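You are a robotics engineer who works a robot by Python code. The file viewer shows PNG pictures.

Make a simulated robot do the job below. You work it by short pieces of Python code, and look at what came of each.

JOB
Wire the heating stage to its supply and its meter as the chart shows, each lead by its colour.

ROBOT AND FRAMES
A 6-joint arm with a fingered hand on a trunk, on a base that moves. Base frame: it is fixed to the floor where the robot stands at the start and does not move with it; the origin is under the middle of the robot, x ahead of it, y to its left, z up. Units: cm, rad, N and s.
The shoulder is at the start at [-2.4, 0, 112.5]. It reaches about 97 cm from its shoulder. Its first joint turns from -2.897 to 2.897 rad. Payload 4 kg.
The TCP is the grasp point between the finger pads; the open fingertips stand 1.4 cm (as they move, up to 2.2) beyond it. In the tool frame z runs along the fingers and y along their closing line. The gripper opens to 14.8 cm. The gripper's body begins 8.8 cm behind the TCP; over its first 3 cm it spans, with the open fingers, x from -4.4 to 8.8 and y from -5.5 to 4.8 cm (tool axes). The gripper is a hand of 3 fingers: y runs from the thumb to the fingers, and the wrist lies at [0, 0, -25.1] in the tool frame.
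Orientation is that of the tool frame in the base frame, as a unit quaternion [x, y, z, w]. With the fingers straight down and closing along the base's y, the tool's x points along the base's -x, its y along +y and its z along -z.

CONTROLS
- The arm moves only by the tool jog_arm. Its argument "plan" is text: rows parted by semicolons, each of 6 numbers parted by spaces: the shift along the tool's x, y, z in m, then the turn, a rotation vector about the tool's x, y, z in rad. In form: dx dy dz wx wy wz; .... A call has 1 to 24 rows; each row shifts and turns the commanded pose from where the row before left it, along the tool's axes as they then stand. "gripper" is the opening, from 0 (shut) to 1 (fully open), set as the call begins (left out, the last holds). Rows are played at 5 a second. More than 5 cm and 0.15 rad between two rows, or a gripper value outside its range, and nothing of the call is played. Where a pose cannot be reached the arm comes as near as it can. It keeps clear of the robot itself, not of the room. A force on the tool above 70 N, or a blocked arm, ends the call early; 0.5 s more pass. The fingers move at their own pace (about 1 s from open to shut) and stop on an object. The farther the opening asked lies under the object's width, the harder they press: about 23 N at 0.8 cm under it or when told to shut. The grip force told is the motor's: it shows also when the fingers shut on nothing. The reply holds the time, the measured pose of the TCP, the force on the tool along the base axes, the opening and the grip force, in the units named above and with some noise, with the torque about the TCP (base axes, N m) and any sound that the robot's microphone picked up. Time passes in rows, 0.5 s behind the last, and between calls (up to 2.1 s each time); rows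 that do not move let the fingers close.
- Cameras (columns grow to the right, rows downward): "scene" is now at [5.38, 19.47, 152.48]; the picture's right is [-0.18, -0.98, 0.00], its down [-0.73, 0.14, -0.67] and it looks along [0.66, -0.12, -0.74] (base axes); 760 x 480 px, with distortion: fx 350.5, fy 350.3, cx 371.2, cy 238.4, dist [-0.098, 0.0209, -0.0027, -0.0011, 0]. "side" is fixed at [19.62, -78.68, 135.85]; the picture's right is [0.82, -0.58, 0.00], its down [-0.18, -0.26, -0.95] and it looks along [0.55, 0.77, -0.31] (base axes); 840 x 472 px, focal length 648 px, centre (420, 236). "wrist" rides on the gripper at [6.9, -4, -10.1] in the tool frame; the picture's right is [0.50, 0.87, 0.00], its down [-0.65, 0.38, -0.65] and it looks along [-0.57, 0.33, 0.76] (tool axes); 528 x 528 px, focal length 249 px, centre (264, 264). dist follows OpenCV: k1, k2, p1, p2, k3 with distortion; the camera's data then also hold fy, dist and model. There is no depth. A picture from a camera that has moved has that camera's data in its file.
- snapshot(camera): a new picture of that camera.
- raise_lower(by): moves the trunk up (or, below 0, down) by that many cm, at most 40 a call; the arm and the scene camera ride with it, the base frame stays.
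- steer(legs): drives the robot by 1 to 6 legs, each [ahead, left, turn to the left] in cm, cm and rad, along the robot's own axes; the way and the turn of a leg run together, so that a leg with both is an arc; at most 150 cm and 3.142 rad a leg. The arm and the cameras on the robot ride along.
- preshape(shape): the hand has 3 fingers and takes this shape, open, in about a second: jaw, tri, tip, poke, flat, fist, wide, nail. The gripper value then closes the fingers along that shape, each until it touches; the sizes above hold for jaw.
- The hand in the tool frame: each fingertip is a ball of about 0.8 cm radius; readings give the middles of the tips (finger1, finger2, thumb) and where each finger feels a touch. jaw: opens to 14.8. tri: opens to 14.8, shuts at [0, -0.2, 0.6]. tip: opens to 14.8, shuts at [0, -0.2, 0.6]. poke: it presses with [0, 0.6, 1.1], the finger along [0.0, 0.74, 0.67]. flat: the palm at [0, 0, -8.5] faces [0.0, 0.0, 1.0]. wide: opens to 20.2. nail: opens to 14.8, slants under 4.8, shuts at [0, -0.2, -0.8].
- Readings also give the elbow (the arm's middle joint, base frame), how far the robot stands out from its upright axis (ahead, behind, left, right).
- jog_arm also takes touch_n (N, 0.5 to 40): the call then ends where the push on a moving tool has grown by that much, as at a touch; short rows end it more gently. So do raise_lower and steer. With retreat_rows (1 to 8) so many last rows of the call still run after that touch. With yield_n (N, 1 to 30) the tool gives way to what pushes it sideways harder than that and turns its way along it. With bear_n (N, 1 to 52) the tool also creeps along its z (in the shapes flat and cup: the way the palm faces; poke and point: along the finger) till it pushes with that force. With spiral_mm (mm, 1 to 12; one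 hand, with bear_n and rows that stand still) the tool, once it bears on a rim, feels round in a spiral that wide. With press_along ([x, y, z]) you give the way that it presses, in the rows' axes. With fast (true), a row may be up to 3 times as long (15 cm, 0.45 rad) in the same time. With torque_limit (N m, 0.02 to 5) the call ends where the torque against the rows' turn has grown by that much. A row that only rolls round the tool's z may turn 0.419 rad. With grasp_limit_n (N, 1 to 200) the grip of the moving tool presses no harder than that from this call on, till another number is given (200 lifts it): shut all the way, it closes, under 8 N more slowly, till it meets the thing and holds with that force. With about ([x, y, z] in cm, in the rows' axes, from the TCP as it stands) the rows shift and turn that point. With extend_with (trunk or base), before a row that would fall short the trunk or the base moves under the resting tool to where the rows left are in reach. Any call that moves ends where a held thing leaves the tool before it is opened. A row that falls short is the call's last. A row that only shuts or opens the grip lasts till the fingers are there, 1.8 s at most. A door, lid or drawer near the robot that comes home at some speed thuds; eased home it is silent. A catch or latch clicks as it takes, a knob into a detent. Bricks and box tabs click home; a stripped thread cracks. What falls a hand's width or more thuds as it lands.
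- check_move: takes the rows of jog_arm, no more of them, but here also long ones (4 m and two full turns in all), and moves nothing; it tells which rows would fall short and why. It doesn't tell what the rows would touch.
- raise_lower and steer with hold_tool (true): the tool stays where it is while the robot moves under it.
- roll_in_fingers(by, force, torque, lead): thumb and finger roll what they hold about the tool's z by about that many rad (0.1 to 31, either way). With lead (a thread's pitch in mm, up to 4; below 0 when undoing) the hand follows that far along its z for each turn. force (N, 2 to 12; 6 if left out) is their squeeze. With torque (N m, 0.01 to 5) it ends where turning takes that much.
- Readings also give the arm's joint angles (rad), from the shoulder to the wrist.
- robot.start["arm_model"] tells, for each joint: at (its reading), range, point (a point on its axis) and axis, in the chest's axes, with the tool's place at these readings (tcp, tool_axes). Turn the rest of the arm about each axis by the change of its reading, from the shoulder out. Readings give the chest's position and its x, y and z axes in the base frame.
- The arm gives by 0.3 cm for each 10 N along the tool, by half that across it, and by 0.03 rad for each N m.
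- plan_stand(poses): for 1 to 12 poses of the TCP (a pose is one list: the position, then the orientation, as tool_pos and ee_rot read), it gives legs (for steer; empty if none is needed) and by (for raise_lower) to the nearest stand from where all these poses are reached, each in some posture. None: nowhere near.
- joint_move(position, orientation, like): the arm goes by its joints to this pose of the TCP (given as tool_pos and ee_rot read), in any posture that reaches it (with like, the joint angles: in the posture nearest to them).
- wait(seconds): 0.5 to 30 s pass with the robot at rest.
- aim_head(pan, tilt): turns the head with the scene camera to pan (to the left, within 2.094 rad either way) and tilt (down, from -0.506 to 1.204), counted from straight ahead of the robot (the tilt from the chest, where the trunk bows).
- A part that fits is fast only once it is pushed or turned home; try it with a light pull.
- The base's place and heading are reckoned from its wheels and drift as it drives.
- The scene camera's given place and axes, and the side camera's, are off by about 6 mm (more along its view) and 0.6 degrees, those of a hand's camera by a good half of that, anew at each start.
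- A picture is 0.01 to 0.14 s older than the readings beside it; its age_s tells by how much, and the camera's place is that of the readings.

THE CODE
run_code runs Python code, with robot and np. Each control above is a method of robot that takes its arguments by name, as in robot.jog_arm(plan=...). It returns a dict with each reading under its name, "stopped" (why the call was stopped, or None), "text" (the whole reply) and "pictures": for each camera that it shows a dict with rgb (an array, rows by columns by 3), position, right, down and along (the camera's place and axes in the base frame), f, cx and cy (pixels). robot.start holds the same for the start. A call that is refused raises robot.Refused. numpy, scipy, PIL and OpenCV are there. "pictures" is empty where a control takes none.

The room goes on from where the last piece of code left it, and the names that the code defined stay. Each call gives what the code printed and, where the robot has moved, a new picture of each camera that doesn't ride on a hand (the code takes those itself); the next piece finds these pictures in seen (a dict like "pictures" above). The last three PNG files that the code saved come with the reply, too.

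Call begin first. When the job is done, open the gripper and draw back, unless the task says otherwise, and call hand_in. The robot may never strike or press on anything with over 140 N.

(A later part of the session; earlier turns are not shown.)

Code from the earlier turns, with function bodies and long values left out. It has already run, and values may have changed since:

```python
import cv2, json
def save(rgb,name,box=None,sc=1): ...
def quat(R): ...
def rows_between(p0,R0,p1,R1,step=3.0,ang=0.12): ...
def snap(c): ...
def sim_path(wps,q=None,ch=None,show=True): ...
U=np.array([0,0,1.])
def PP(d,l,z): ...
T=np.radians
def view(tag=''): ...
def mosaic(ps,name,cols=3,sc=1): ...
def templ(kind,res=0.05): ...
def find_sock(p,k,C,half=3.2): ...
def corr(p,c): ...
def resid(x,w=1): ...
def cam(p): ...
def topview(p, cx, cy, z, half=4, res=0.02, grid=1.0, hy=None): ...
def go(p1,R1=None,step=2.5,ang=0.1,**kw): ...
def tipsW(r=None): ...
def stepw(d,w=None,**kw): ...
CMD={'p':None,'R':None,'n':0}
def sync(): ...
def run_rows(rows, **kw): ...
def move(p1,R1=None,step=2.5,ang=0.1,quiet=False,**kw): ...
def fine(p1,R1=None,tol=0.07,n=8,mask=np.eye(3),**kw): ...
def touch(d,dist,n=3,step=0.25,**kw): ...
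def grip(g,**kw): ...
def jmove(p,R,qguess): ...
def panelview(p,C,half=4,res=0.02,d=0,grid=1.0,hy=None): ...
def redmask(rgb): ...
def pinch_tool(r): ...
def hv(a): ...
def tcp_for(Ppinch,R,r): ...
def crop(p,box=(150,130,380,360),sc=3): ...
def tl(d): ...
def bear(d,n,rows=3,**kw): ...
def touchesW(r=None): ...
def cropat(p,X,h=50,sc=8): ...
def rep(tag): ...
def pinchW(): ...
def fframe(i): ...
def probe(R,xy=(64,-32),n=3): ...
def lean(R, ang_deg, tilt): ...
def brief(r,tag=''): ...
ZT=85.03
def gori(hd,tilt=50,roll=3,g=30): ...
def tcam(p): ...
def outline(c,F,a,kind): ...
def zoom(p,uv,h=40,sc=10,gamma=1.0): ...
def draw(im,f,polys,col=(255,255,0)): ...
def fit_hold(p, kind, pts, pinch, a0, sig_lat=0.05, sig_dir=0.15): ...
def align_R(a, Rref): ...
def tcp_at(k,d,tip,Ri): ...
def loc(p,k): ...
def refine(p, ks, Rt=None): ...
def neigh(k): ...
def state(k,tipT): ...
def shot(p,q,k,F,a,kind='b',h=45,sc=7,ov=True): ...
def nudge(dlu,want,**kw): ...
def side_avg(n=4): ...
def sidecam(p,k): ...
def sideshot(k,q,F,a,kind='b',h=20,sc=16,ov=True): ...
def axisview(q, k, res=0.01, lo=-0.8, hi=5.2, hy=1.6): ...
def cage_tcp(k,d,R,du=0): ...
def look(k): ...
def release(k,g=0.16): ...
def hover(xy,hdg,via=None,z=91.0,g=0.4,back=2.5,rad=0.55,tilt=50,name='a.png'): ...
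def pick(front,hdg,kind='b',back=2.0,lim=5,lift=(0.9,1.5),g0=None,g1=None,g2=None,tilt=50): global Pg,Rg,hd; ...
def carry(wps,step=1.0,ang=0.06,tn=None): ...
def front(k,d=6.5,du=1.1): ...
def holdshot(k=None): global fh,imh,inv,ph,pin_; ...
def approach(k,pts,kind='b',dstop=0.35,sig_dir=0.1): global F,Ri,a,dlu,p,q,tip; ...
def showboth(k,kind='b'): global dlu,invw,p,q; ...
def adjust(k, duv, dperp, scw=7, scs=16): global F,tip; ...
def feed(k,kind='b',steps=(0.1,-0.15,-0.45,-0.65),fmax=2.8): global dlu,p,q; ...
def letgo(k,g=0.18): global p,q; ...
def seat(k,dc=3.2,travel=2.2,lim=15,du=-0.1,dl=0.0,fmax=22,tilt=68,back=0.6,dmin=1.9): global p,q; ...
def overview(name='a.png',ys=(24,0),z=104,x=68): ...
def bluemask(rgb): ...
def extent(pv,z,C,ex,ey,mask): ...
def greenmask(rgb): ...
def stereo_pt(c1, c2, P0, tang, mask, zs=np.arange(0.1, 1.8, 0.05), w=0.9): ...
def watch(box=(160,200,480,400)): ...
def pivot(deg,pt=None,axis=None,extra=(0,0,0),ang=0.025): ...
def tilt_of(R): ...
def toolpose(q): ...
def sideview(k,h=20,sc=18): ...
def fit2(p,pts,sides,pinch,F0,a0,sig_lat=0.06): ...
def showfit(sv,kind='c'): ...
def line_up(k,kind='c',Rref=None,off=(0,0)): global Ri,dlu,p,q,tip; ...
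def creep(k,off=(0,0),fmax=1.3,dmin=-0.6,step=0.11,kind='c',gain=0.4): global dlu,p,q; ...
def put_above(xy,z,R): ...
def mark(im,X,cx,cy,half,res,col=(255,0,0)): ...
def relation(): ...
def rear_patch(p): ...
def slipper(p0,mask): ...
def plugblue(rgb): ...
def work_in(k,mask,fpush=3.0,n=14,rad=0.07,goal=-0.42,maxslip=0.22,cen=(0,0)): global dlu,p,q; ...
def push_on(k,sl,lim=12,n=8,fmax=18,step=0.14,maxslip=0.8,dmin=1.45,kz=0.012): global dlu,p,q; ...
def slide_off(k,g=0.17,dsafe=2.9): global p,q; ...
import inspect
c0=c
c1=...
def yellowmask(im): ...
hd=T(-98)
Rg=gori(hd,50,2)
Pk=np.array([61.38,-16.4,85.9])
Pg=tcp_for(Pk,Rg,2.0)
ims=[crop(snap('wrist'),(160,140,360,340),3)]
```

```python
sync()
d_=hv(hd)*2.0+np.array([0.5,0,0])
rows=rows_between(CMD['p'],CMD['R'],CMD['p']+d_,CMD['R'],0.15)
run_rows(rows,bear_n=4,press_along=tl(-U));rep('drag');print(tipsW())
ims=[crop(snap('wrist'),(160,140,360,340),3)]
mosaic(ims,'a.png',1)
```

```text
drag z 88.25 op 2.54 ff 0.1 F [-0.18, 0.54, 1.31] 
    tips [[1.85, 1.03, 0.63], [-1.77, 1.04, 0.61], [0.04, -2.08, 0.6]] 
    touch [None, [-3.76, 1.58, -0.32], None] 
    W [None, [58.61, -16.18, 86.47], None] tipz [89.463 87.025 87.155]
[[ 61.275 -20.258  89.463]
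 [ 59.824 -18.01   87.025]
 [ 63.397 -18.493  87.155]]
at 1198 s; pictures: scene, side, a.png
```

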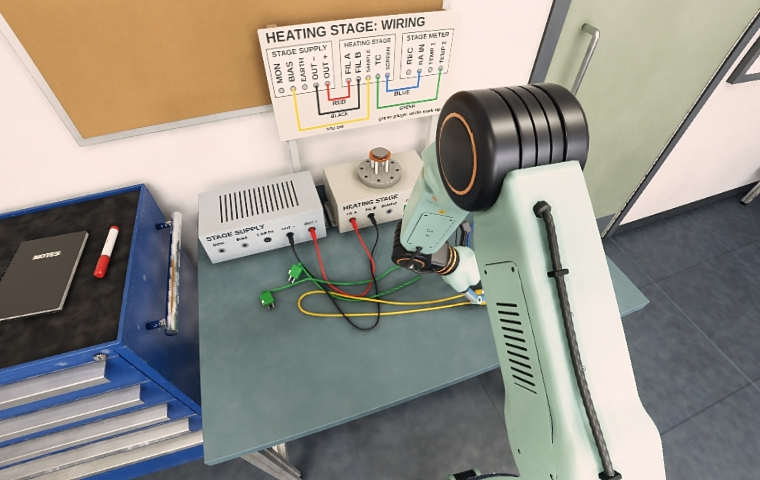

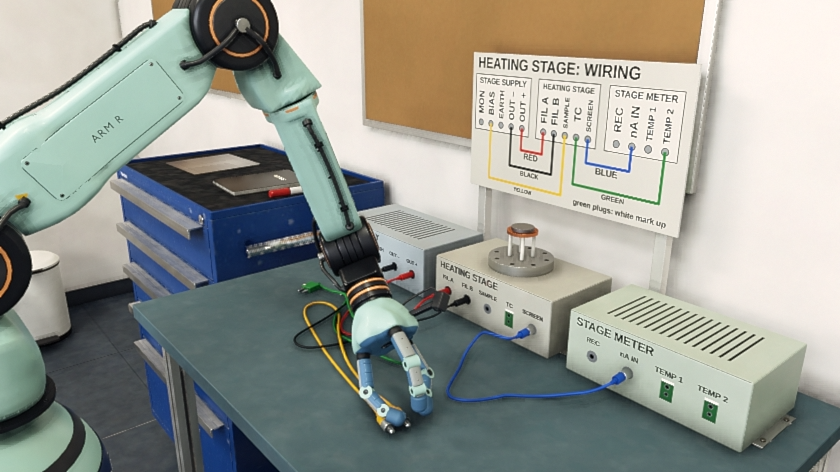

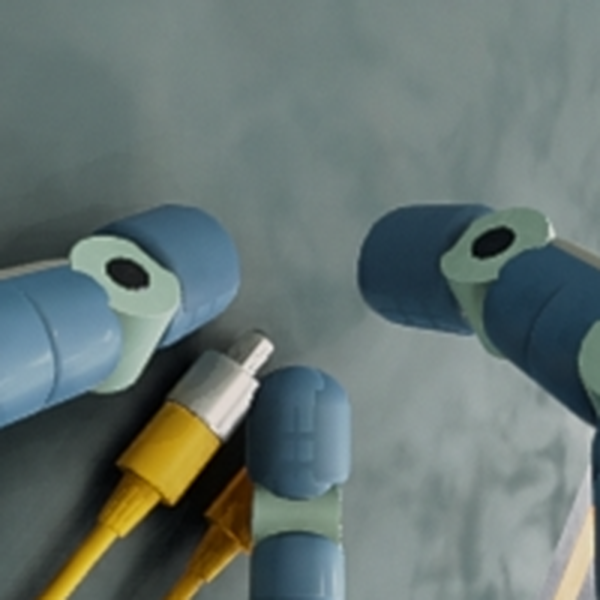

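```python
sync();move(CMD['p']+U*3,step=0.7,quiet=True)
c=hover((61,-19),-95,z=92,back=2.5,rad=0.7,g=0.5)
```

```text
-> [ 61.218 -16.51   96.   ] q [-0.061  0.488  2.029  2.021 -1.021  0.532] min|j6| 1.00 margin 0.54 jump 0.03 e 0.0000
  -> [ 61.218 -16.51   92.   ] q [-0.06   0.58   2.021  1.971 -0.986  0.624] min|j6| 0.99 margin 0.54 jump 0.03 e 0.0000
 p [61.32, -16.58, 92.05] F [-0.3, 0.5, 0.7] op 7.34 ff 0.0
at 1202 s; pictures: scene, side, a.png
```

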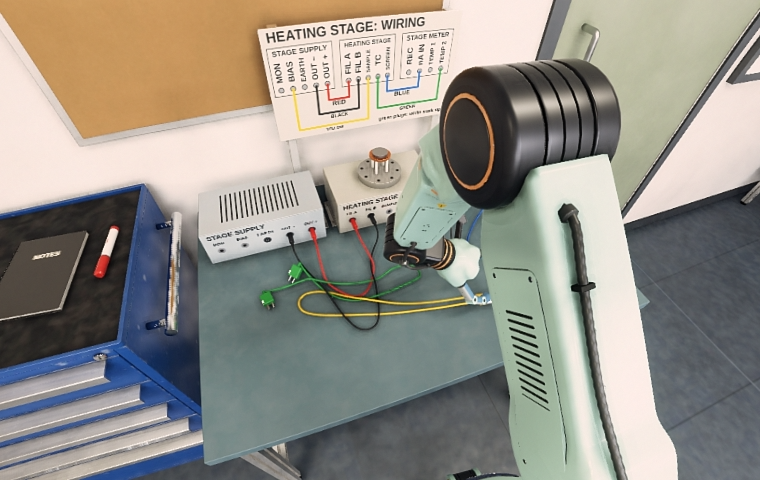

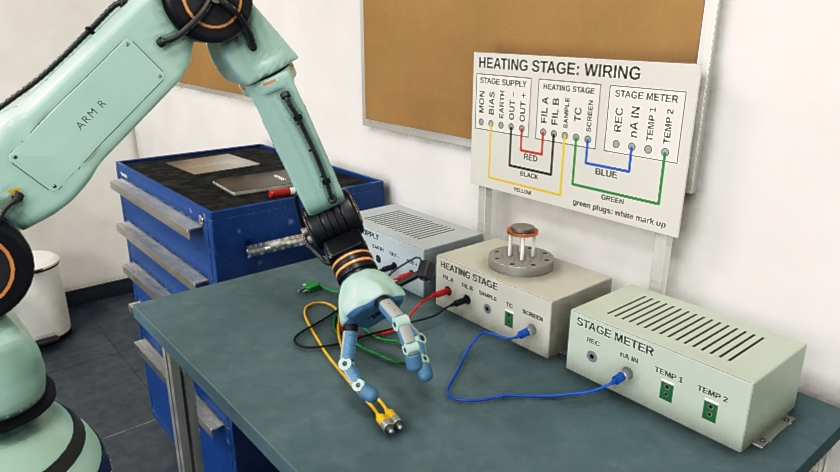

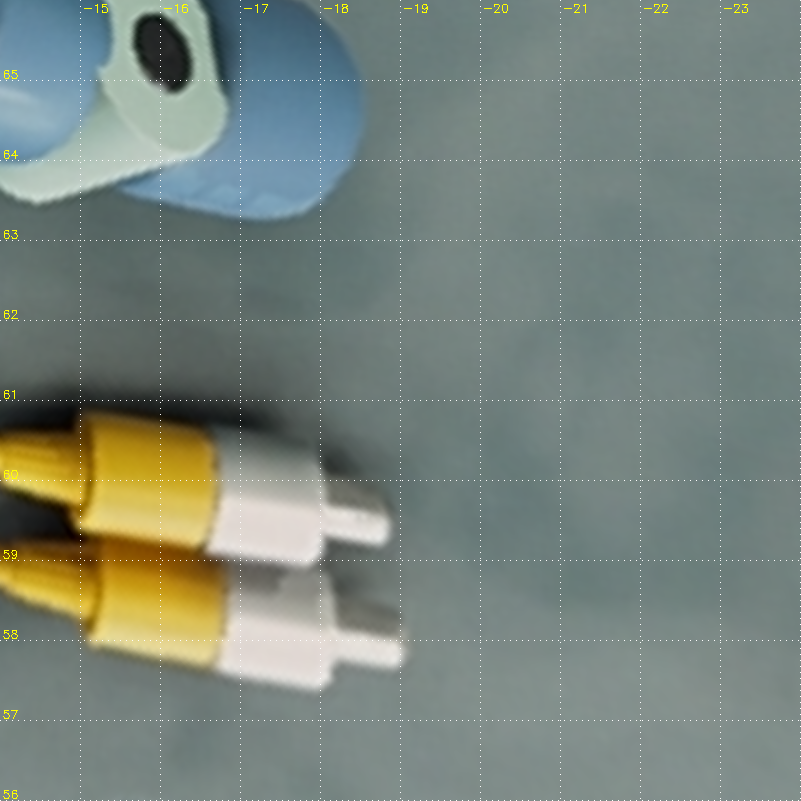

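```python
move(CMD['p']+U*3,quiet=True)
ca=hover((66,4),-85,z=93,back=0,rad=0.6,g=0.7,tilt=42,via=[(np.array([64,-5,97.]),gori(T(-85),45,2))])
if ca is not None:
    move(CMD['p']+np.array([-7.,0,0]),quiet=True);cb=cam(view('st'))
    mosaic([topview(ca,66,4,ZT+0.6,10,0.028,2),topview(cb,66,4,ZT+0.6,10,0.028,2)],'a.png',2)
    for nm,xy,t,m in [('Y',(65.3,8.2),63,yellowmask),('Y',(64.5,6.4),66,yellowmask),('Y',(63.9,5),70,yellowmask),('Y',(63.2,3),72,yellowmask),('G',(66,5),100,greenmask),('G',(66.4,3),103,greenmask),('G',(67.1,0),105,greenmask),('G',(67.9,-3),105,greenmask),('G1',(70.8,4),110,greenmask),('G1',(71.9,1.5),110,greenmask),('G1',(72.8,-1.5),95,greenmask)]:
        print(nm,xy,stereo_pt(ca,cb,xy,T(t),m,w=0.7))
```

```text
-> [64. -5. 97.] q [-0.282  0.459  1.976  2.142 -1.037  0.425] min|j6| 1.01 margin 0.54 jump 0.03 e 0.0000
  -> [66.  4. 97.] q [-0.429  0.527  1.811  2.281 -1.126  0.407] min|j6| 1.05 margin 0.58 jump 0.03 e 0.0000
  -> [66.  4. 93.] q [-0.424  0.605  1.815  2.247 -1.071  0.475] min|j6| 1.07 margin 0.59 jump 0.03 e 0.0000
 p [66.03, 3.81, 92.95] F [-0.3, -0.6, 0.0] op 10.14 ff 0.0  
Y (65.3, 8.2) (array([65.27 ,  8.215,  1.2  ]), np.float64(0.585208374973852))
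Y (64.5, 6.4) None
Y (63.9, 5) None
Y (63.2, 3) (array([63.392,  2.938,  0.7  ]), np.float64(0.5662982173369615))
G (66, 5) (array([66.173,  5.03 ,  1.35 ]), np.float64(0.6393606092170881))
G (66.4, 3) (array([66.546,  3.034,  1.25 ]), np.float64(0.6430960279186375))
G (67.1, 0) (array([67.239,  0.037,  1.2  ]), np.float64(0.6303177935180748))
G (67.9, -3) (array([68.034, -2.964,  1.15 ]), np.float64(0.6153831542062175))
G1 (70.8, 4) (array([71.093,  4.107,  0.8  ]), np.float64(0.6004846765451963))
G1 (71.9, 1.5) (array([72.134,  1.585,  1.2  ]), np.float64(0.6151270746584814))
G1 (72.8, -1.5) None
at 1208 s; pictures: scene, side, a.png
```

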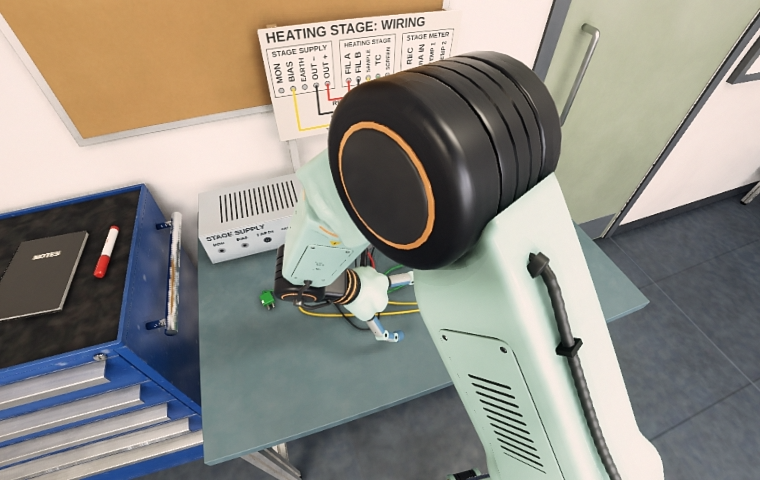

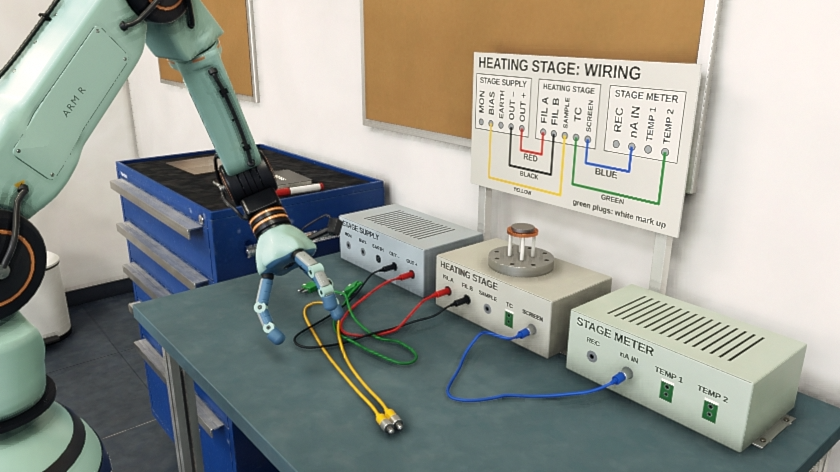

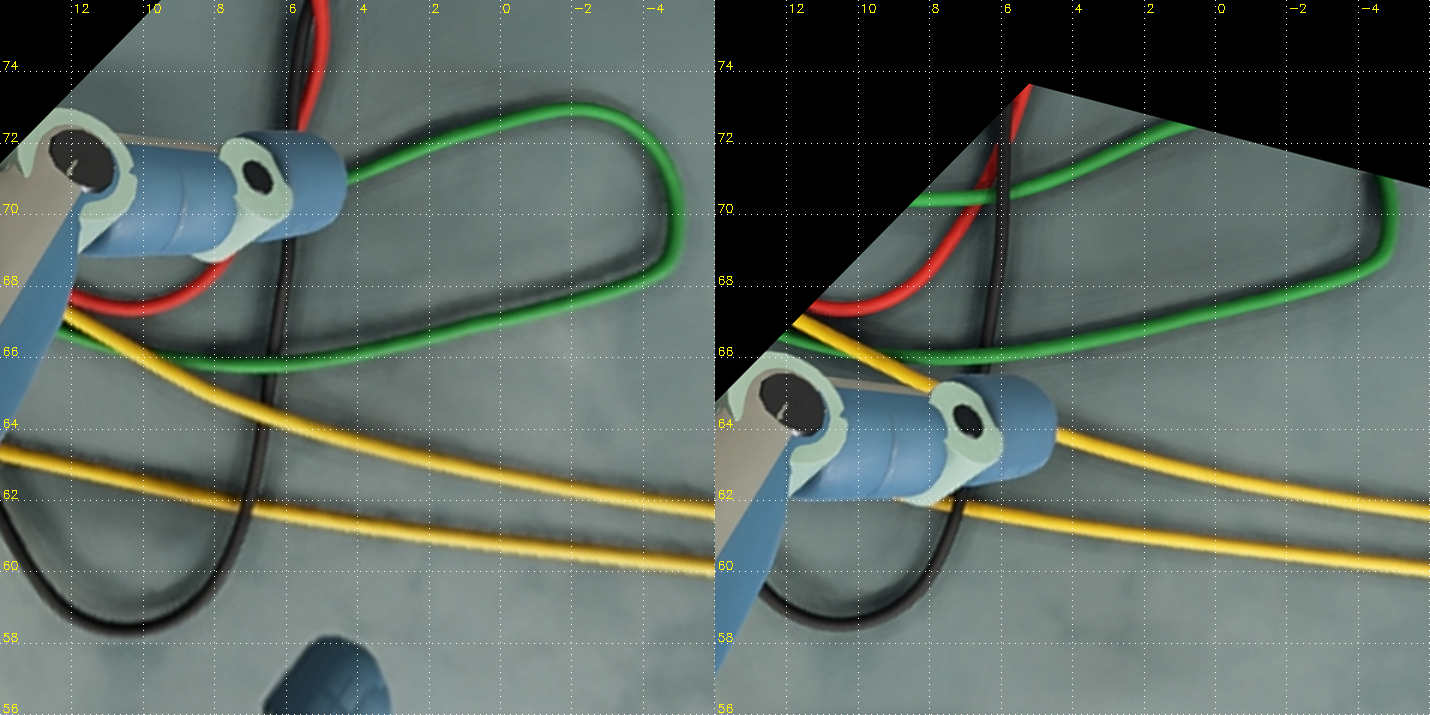

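```python
Rg=gori(T(-108),40,2)
ok,_=sim_path([(np.array([63.7,4.2,91.]),Rg),(np.array([63.7,4.2,87.]),Rg),(np.array([51,13,89.]),Rg)])
if ok:
    move(np.array([63.7,4.2,93.]),Rg,gripper=0.2,quiet=True)
    pick((63.75,4.1),-108,kind='b',back=0,lim=8,g0=0.11,g1=0.07,g2=0.001,tilt=40,lift=(1.0,1.5))
```

```text
-> [63.7  4.2 91. ] q [-0.374  0.698  1.661  2.513 -1.215  0.58 ] min|j6| 1.04 margin 0.35 jump 0.06 e 0.0000
  -> [63.7  4.2 87. ] q [-0.37   0.777  1.648  2.495 -1.16   0.621] min|j6| 1.16 margin 0.36 jump 0.03 e 0.0000
  -> [51. 13. 89.] q [-0.644  0.643  1.923  2.618 -1.135  0.856] min|j6| 1.13 margin 0.24 jump 0.03 e 0.0000
err 0.26/0.005 p [63.54, 3.79, 87.46] F [-0.1, -0.3, -1.2] op 1.67 ff 0.1  
down z 86.79 op 1.78 ff 0.1 F [0.72, -0.13, 2.69] 
    tips [[1.37, 0.78, 0.46], [-1.3, 0.78, 0.54], [0.07, -1.62, 0.48]] 
    touch [None, [-1.4, 0.32, 1.51], [-0.46, -1.7, 1.38]] 
    W [None, [62.68, 3.99, 84.92], [64.87, 3.53, 84.98]] tipz [87.451 85.856 85.993]
down z 86.81 op 1.01 ff 0.0 F [-0.97, 0.64, 6.7] 
    tips [[1.12, 0.74, 0.45], [-1.04, 0.74, 0.52], [-0.04, -1.27, 0.53]] 
    touch [None, [-1.17, 0.14, 1.6], [-0.46, -1.31, 1.56]] 
    W [None, [62.87, 3.89, 84.95], [64.44, 3.51, 84.97]] tipz [87.324 86.028 86.014]
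closed z 86.54 op 0.02 ff 8.0 F [0.85, 1.08, 3.54] 
    tips [[0.62, 0.43, 0.77], [-0.5, 0.48, 0.79], [0.03, -0.63, 0.73]] 
    touch None 
    W [None, None, None] tipz [86.432 85.787 85.816]
lift z 87.54 op 0.02 ff 3.9 F [-0.35, -0.03, 0.17] 
    tips [[0.62, 0.43, 0.77], [-0.66, 0.48, 0.78], [-0.06, -0.61, 0.78]] 
    touch None 
    W [None, None, None] tipz [87.432 86.703 86.732]
lift z 89.01 op 0.02 ff 4.3 F [-0.08, -0.09, -0.14] 
    tips [[0.62, 0.43, 0.77], [-0.66, 0.48, 0.78], [-0.06, -0.61, 0.78]] 
    touch None 
    W [None, None, None] tipz [88.902 88.173 88.202]
at 1223 s; pictures: scene, side, b.png
```

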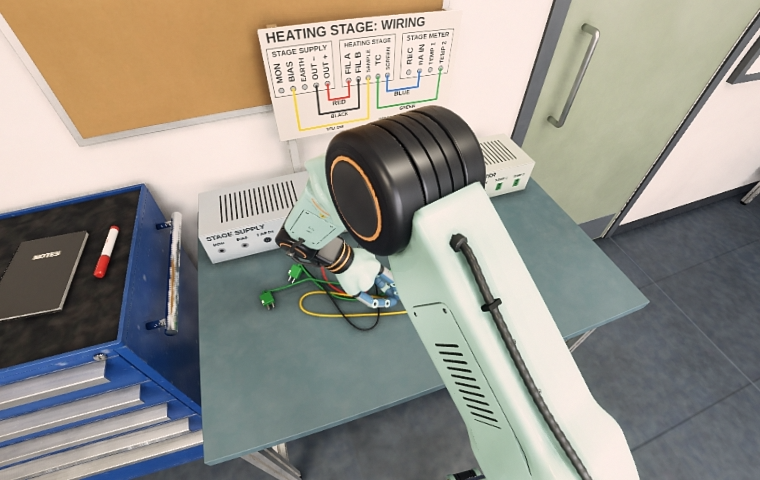

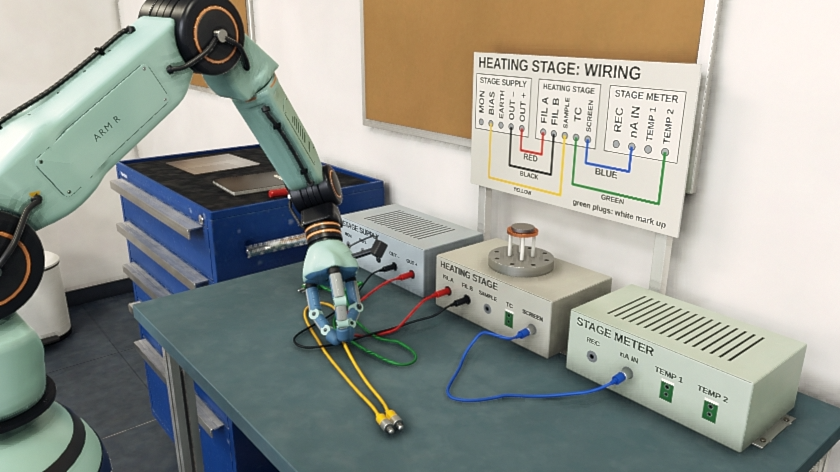

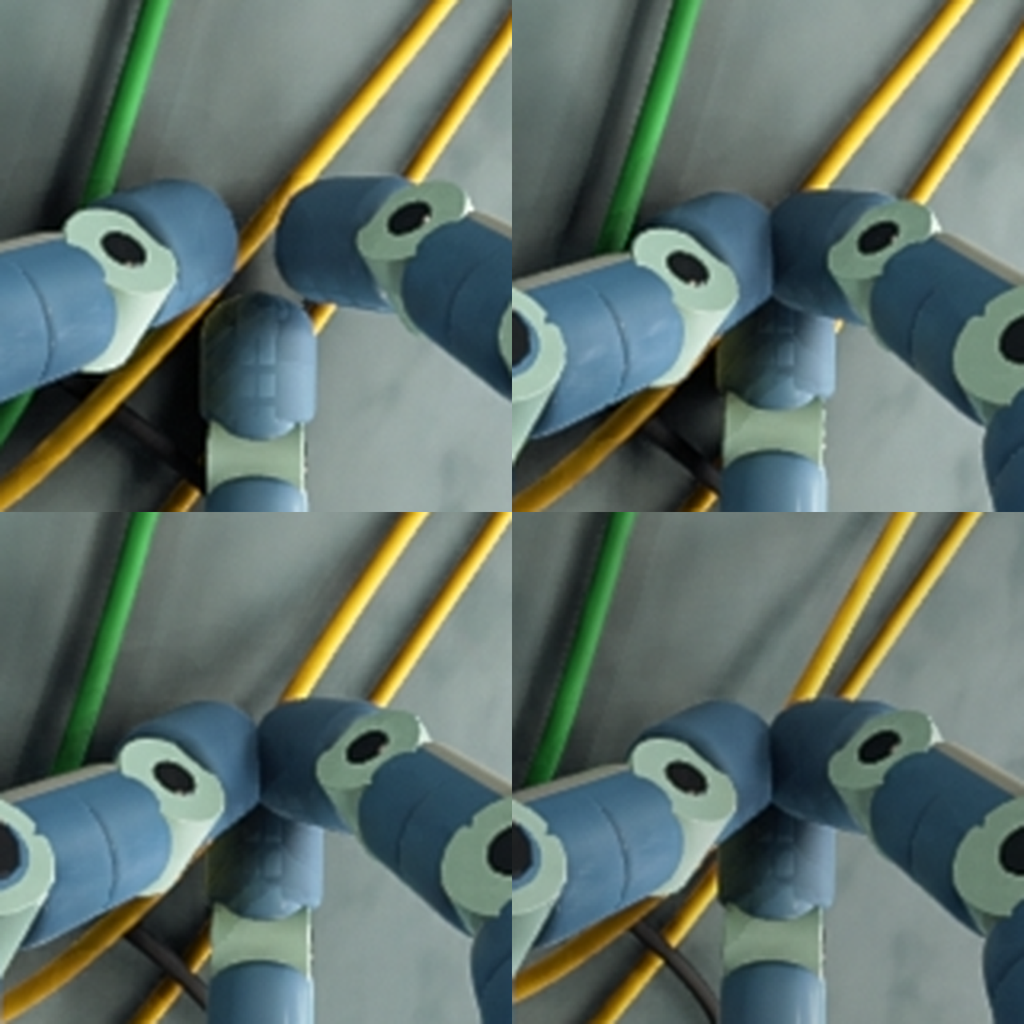

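```python
ims=[]
for P_ in [(60,8,91),(55.5,12,91),(51.5,13,89.5)]:
    r=move(np.array(P_,float),step=1.0,touch_n=3)
    ims.append(snap('side')['rgb'][250:460,260:480])
    if r['stopped']:break
mosaic([cv2.resize(i,None,fx=2.3,fy=2.3,interpolation=cv2.INTER_CUBIC) for i in ims],'a.png',3)
save(snap('wrist')['rgb'],'b.png',None,1.6)
```

```text
err 0.19/0.001 p [59.88, 7.86, 91.02] F [0.3, 0.0, -0.7] op 0.02 ff 3.5  
err 0.17/0.001 p [55.55, 12.16, 91.0] F [0.3, 0.6, -0.4] op 0.02 ff 4.0  
err 0.10/0.001 p [51.47, 13.04, 89.59] F [-0.1, -0.1, -0.4] op 0.02 ff 3.5
at 1231 s; pictures: scene, side, a.png, b.png
```

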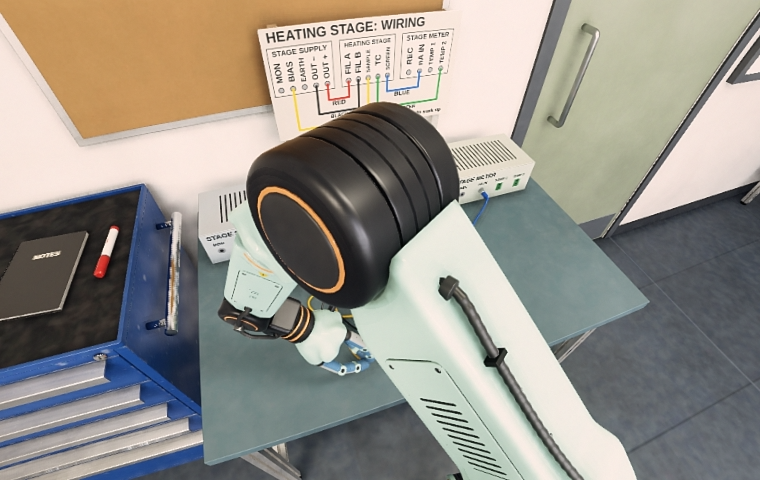

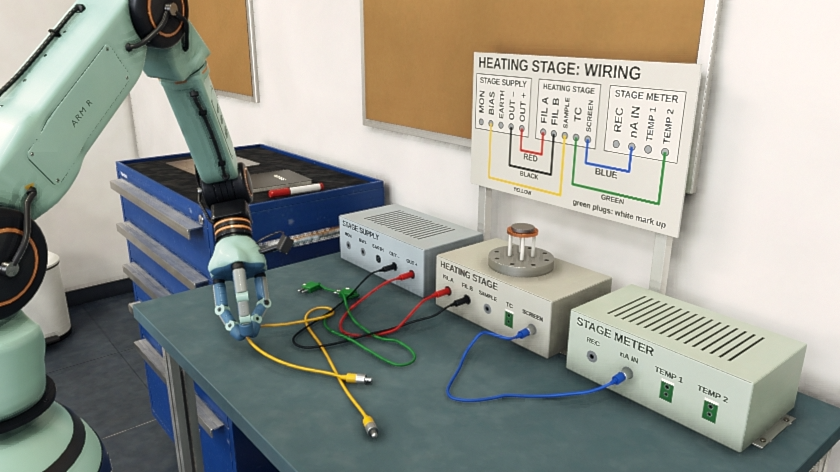

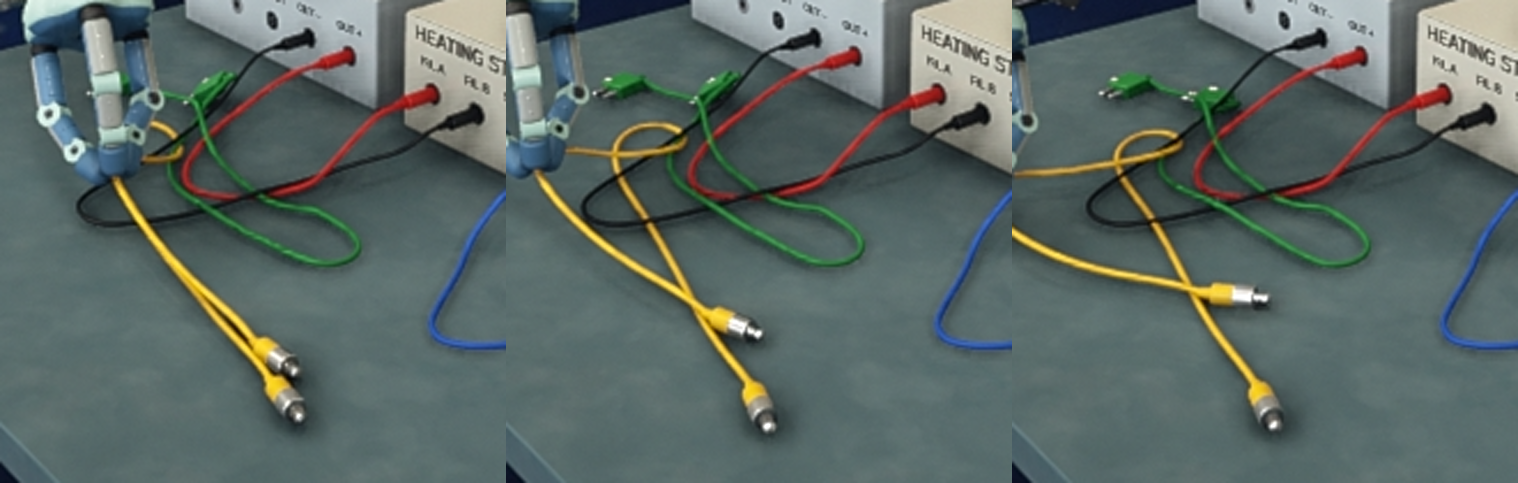

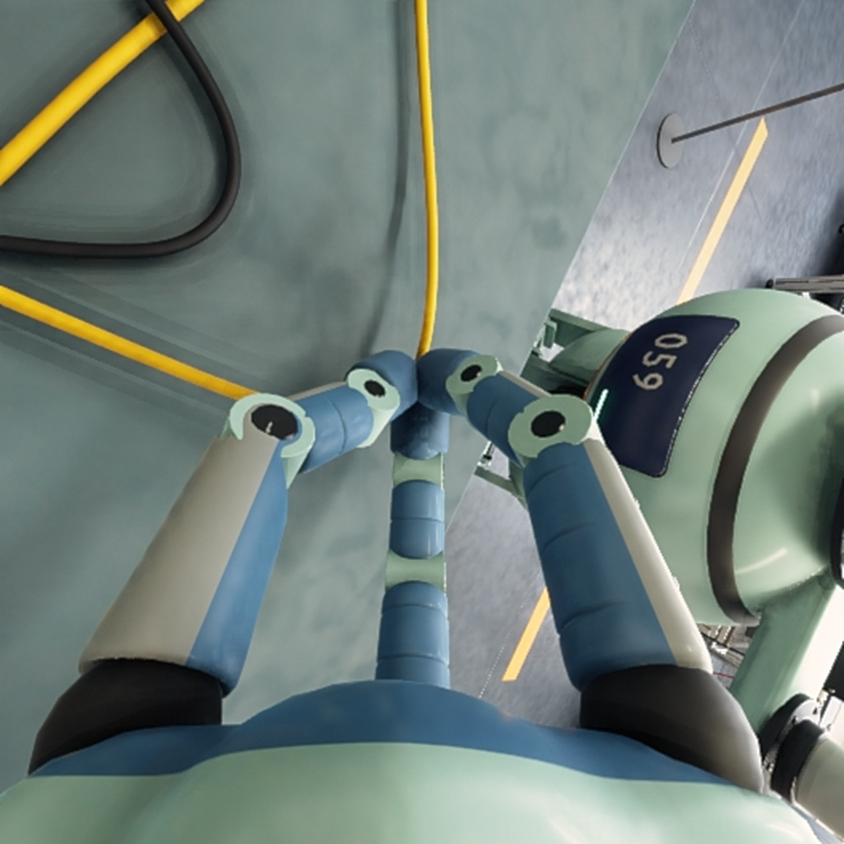

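```python
wps=[(np.array([48.5,20,90.]),CMD['R']),(np.array([47,22,87.5]),CMD['R'])]
ok,_=sim_path(wps)
if ok:
    for P_,R_ in wps:
        r=move(P_,step=1.0,touch_n=3)
        if r['stopped']:break
save(snap('side')['rgb'][240:460,190:480],'a.png',None,4)
```

```text
-> [48.5 20.  90. ] q [-0.788  0.678  1.825  2.714 -1.227  0.903] min|j6| 1.16 margin 0.15 jump 0.03 e 0.0000
  -> [47.  22.  87.5] q [-0.832  0.743  1.8    2.735 -1.201  0.944] min|j6| 1.20 margin 0.13 jump 0.02 e 0.0000
err 0.05/0.002 p [48.49, 19.97, 89.96] F [0.2, -0.1, -0.5] op 0.02 ff 3.6  
err 0.14/0.002 p [46.88, 22.05, 87.56] F [0.9, -0.4, 0.2] op 0.02 ff 3.7
at 1237 s; pictures: scene, side, a.png
```

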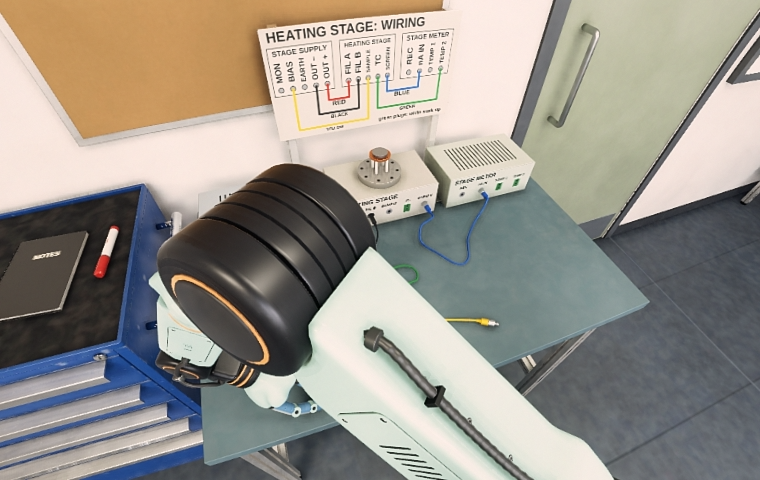

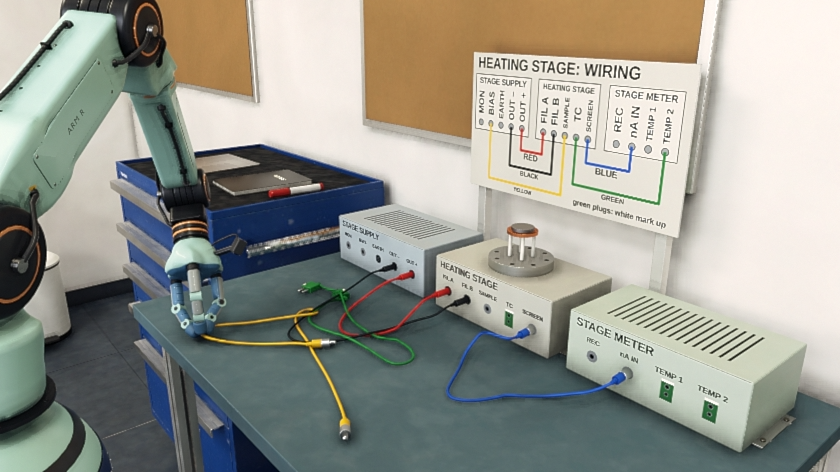

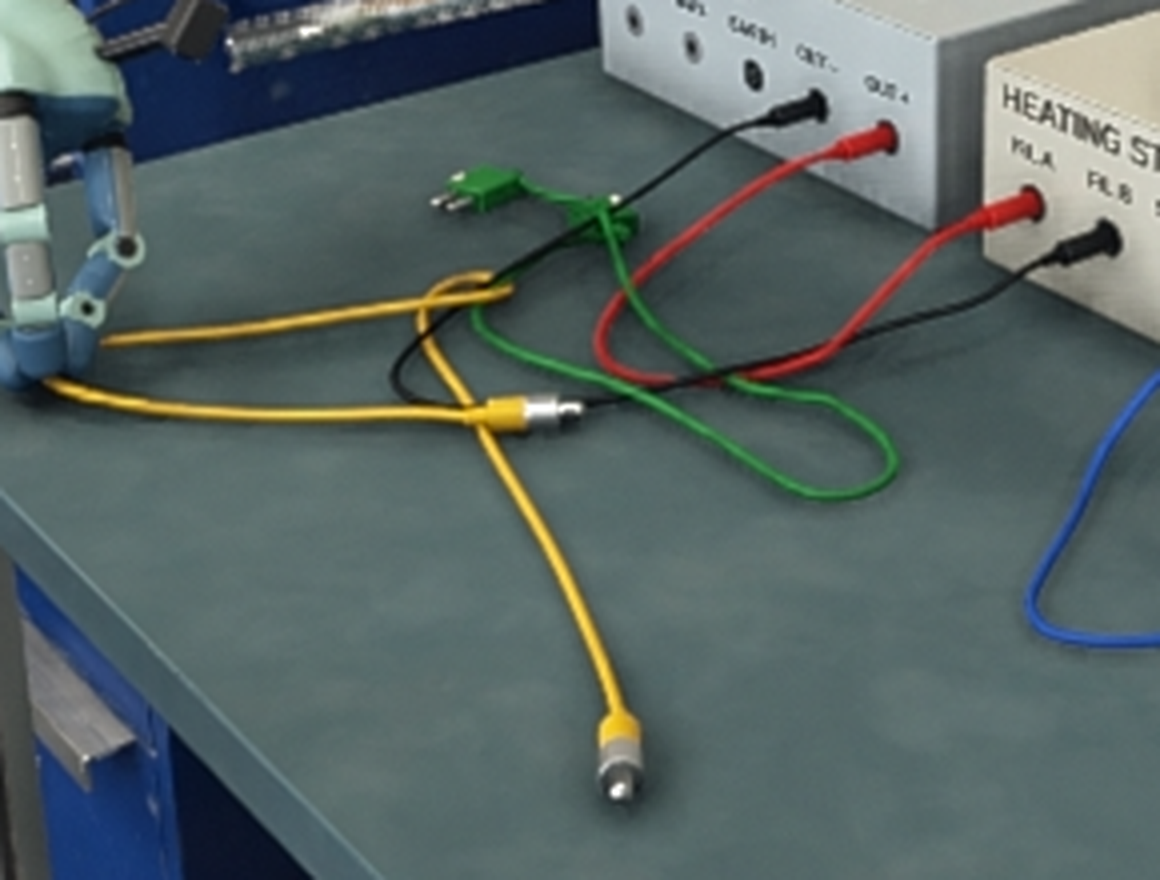

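```python
wps=[(np.array([51,20,96.]),CMD['R']),(np.array([52,23,100.]),CMD['R'])]
ok,_=sim_path(wps);ims=[]
if ok:
    for P_,R_ in wps:
        r=move(P_,step=1.0,touch_n=3)
        ims.append(cv2.resize(snap('side')['rgb'][200:460,190:480],None,fx=2.5,fy=2.5,interpolation=cv2.INTER_CUBIC))
        if r['stopped']:break
mosaic(ims,'a.png',2)
```

```text
-> [51. 20. 96.] q [-0.765  0.589  1.758  2.718 -1.364  0.822] min|j6| 1.22 margin 0.13 jump 0.02 e 0.0000
  -> [ 52.  23. 100.] q [-0.8    0.581  1.629  2.745 -1.499  0.791] min|j6| 1.40 margin 0.12 jump 0.03 e 0.0000
err 0.05/0.004 p [51.05, 20.0, 96.02] F [0.0, 0.6, 0.2] op 0.02 ff 3.7  
err 0.13/0.002 p [51.98, 22.87, 99.99] F [-1.1, 0.0, -0.4] op 0.02 ff 3.9
at 1244 s; pictures: scene, side, a.png
```

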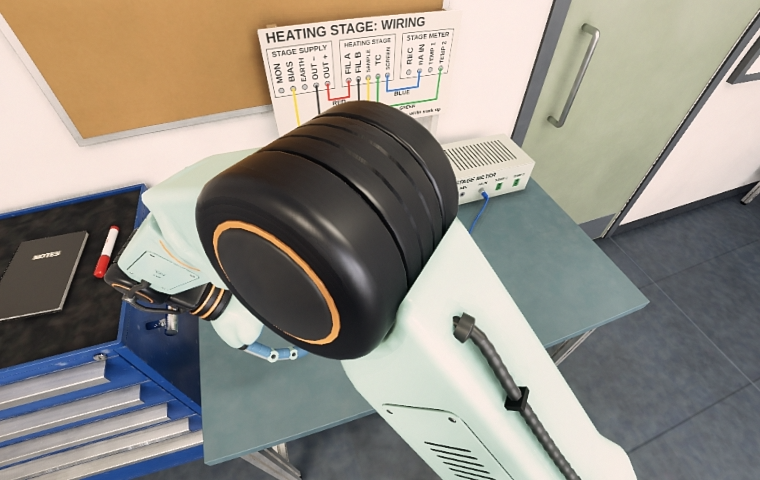

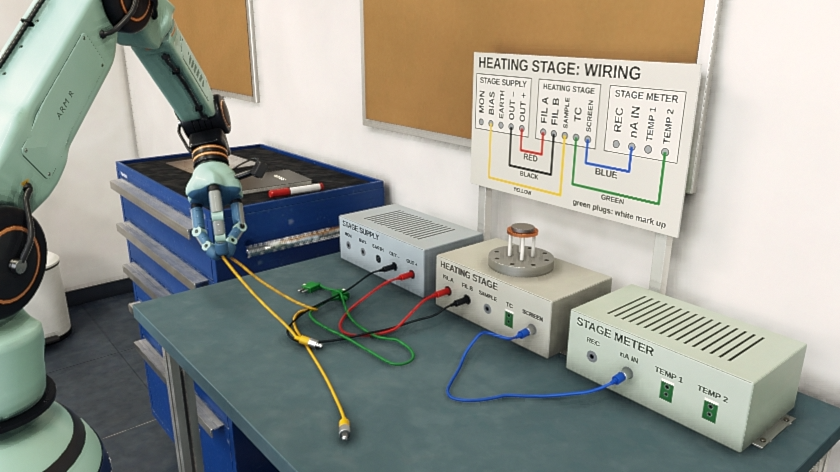

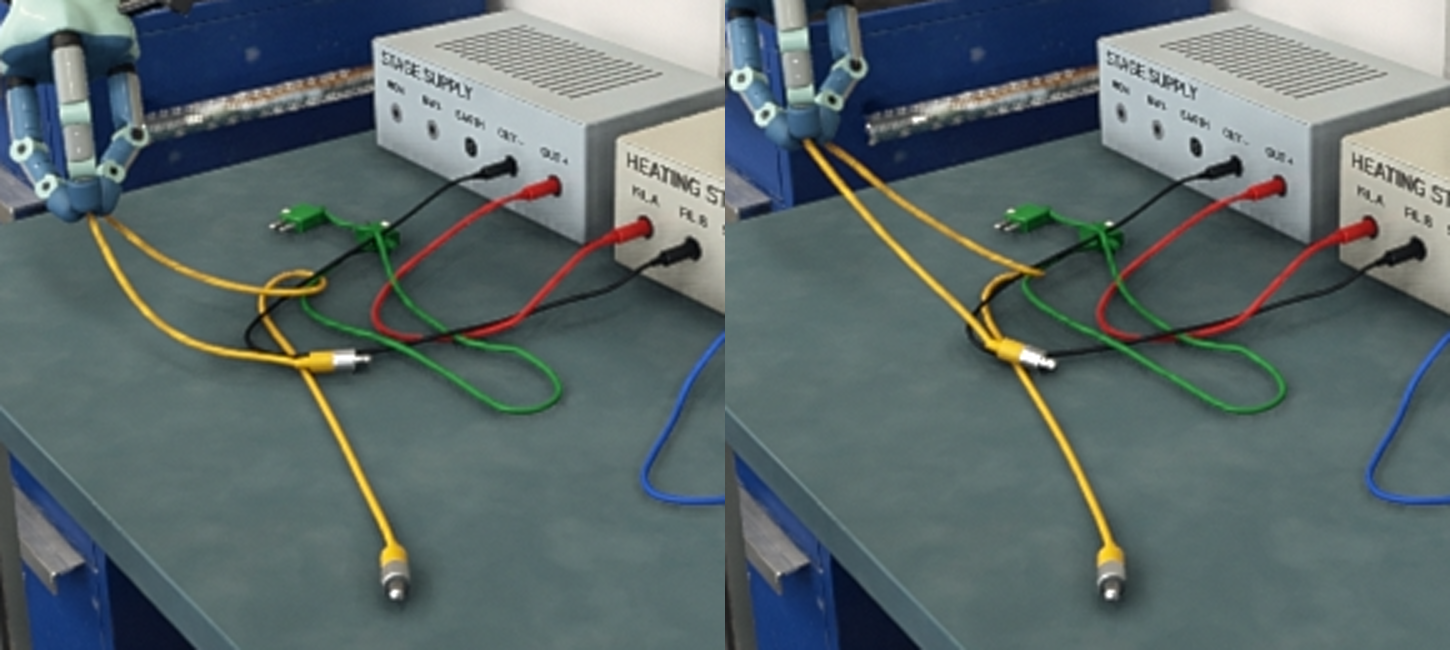

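```python
R2=gori(T(-70),42,2)
wps=[(np.array([48,25,102.]),gori(T(-85),40,2)),(np.array([45,27,100.]),R2),(np.array([46,29,91.]),R2)]
ok,_=sim_path(wps);ims=[]
if ok:
    for P_,R_ in wps:
        r=move(P_,R_,step=1.0,touch_n=3)
        ims.append(cv2.resize(snap('side')['rgb'][200:460,150:440],None,fx=2.5,fy=2.5,interpolation=cv2.INTER_CUBIC))
        if r['stopped']:break
mosaic(ims,'a.png',2)
```

```text
-> [ 48.  25. 102.] q [-0.989  0.466  1.809  2.606 -1.416  0.675] min|j6| 1.42 margin 0.14 jump 0.03 e 0.0000
  -> [ 45.  27. 100.] q [-1.13   0.48   1.911  2.502 -1.335  0.664] min|j6| 1.33 margin 0.28 jump 0.03 e 0.0000
  -> [46. 29. 91.] q [-1.107  0.698  1.838  2.46  -1.212  0.745] min|j6| 1.21 margin 0.37 jump 0.03 e 0.0000
err 0.11/0.003 p [48.08, 24.94, 101.95] F [1.1, -0.6, -0.5] op 0.02 ff 3.6  
err 0.15/0.007 p [44.89, 27.08, 99.93] F [-0.6, -1.0, -0.4] op 0.02 ff 3.4  
err 0.09/0.005 p [45.96, 29.0, 90.92] F [0.5, 0.6, 0.1] op 0.02 ff 3.5
at 1253 s; pictures: scene, side, a.png
```

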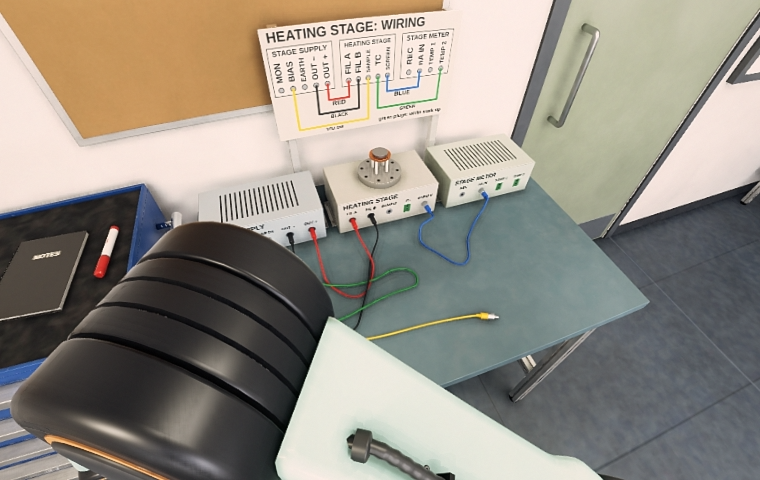

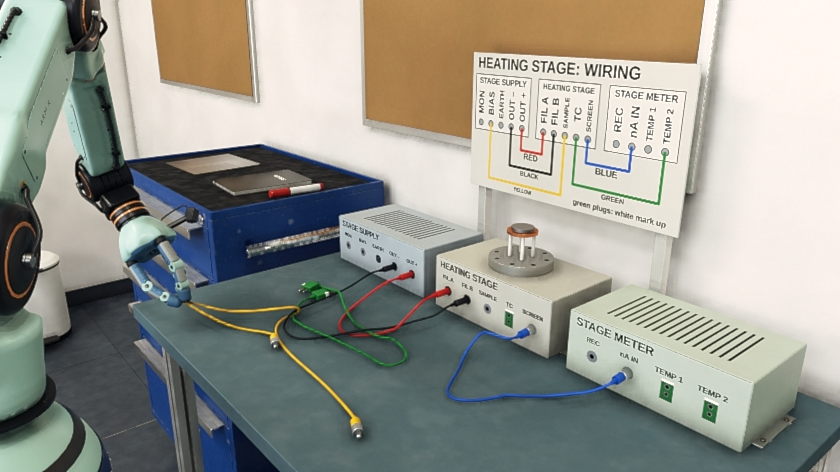

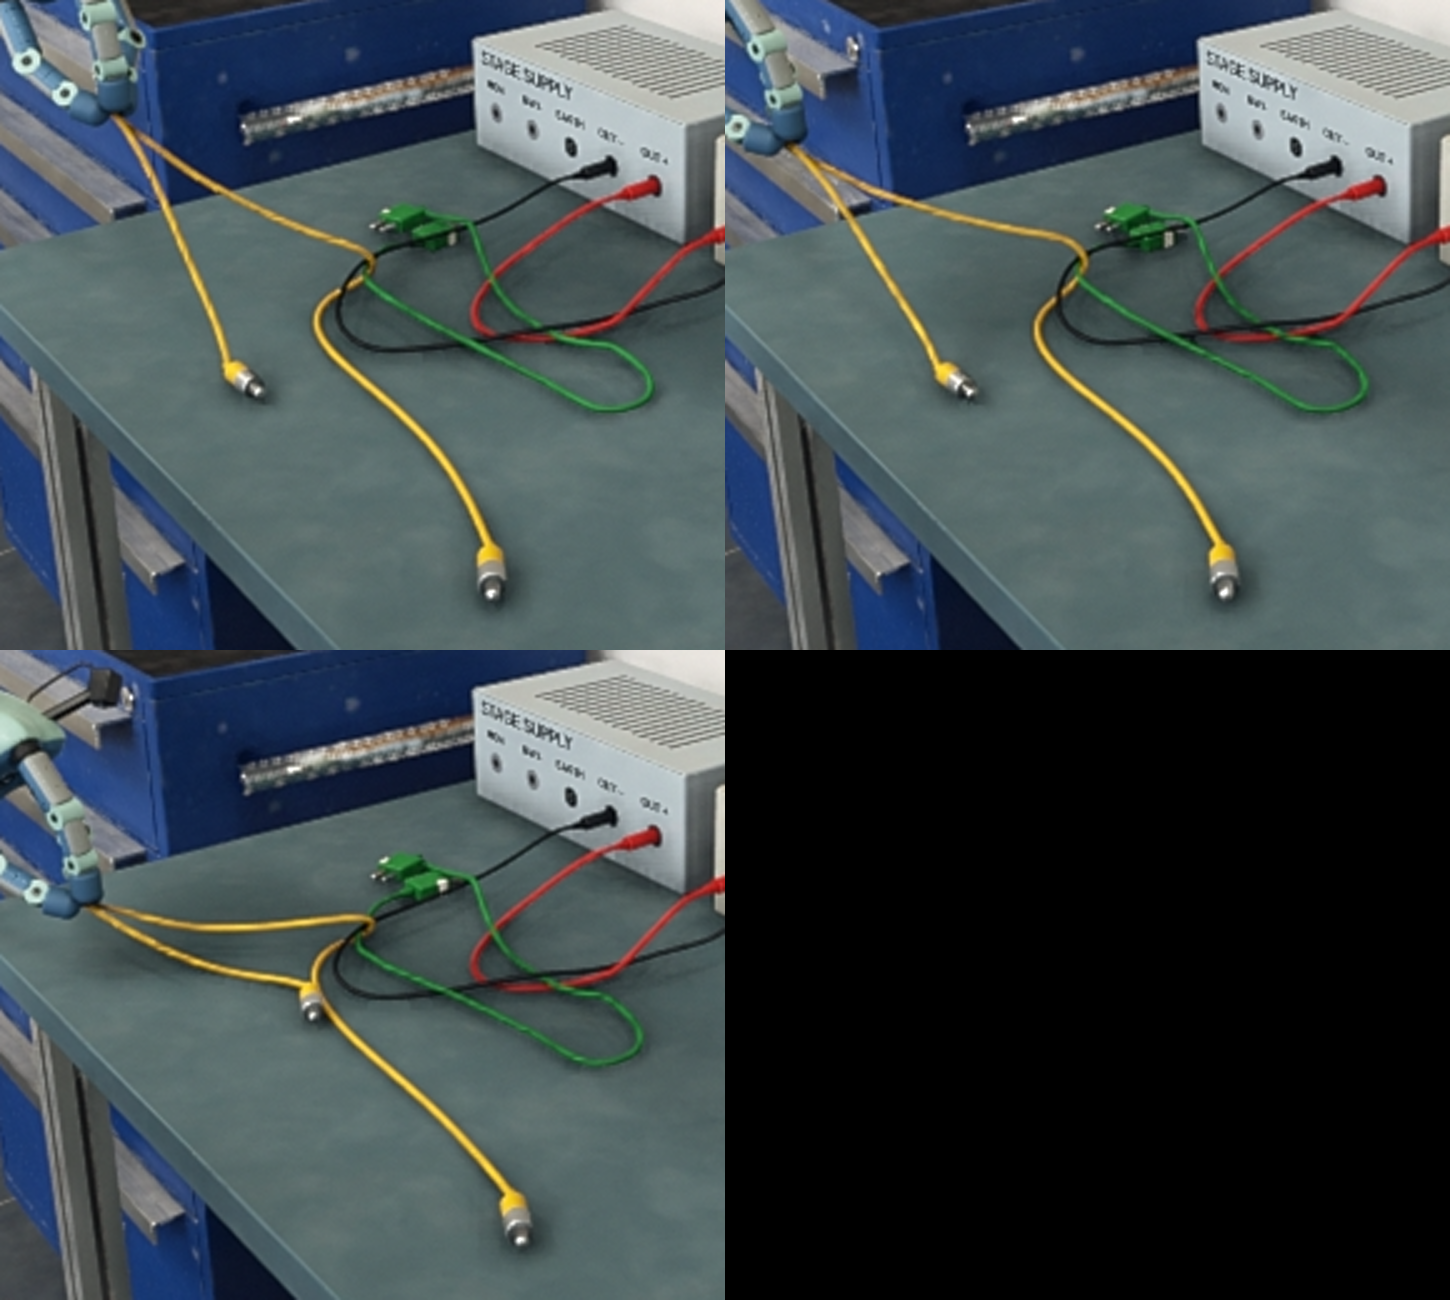

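```python
R2=gori(T(-65),45,2)
wps=[(np.array([45.5,35,88.5]),R2),(np.array([46,35.5,87.3]),R2)]
ok,_=sim_path(wps)
if ok:
    for P_,R_ in wps:
        r=move(P_,R_,step=1.0,touch_n=3)
        if r['stopped']:break
    grip(0.25,grasp_limit_n=200);sync()
    move(CMD['p']+U*5,step=1,quiet=True)
    wps=[(np.array([55,28,98.]),gori(T(-45),48,2)),(np.array([66,17,98.]),gori(T(-30),48,2))]
    ok,_=sim_path(wps)
    if ok:
        for P_,R_ in wps: move(P_,R_,gripper=0.75,quiet=True)
        p=view('ov');c0=cam(p)
        save(topview(c0,66,18,ZT+0.5,16,0.032,2),'a.png'); save(p['rgb'],'b.png',None,2)
```

```text
-> [45.5 35.  88.5] q [-1.186  0.86   1.632  2.446 -1.303  0.714] min|j6| 1.23 margin 0.41 jump 0.05 e 0.0000
  -> [46.  35.5 87.3] q [-1.179  0.895  1.598  2.44  -1.299  0.711] min|j6| 1.30 margin 0.42 jump 0.02 e 0.0000
err 0.24/0.006 p [45.38, 34.8, 88.47] F [0.6, 0.3, 0.5] op 0.02 ff 4.2  
err 0.22/0.007 p [45.89, 35.35, 87.41] F [0.2, -0.5, 0.3] op 0.02 ff 3.2  
grip p [45.88, 35.35, 87.42] F [0.4, -0.2, -1.1] op 3.86 ff 0.1  {'mean force': [-0.1, -0.13, 0.08]}
   tips [[2.38, 1.29, 0.52], [-2.28, 1.31, 0.61], [0.0, -2.75, 0.63]]
  -> [55. 28. 98.] q [-1.05   0.543  1.932  2.103 -1.177  0.485] min|j6| 1.18 margin 0.44 jump 0.04 e 0.0000
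  -> [66. 17. 98.] q [-0.687  0.404  2.146  1.615 -0.834  0.42 ] min|j6| 0.83 margin 0.42 jump 0.05 e 0.0000
at 1263 s; pictures: scene, side, a.png, b.png
```

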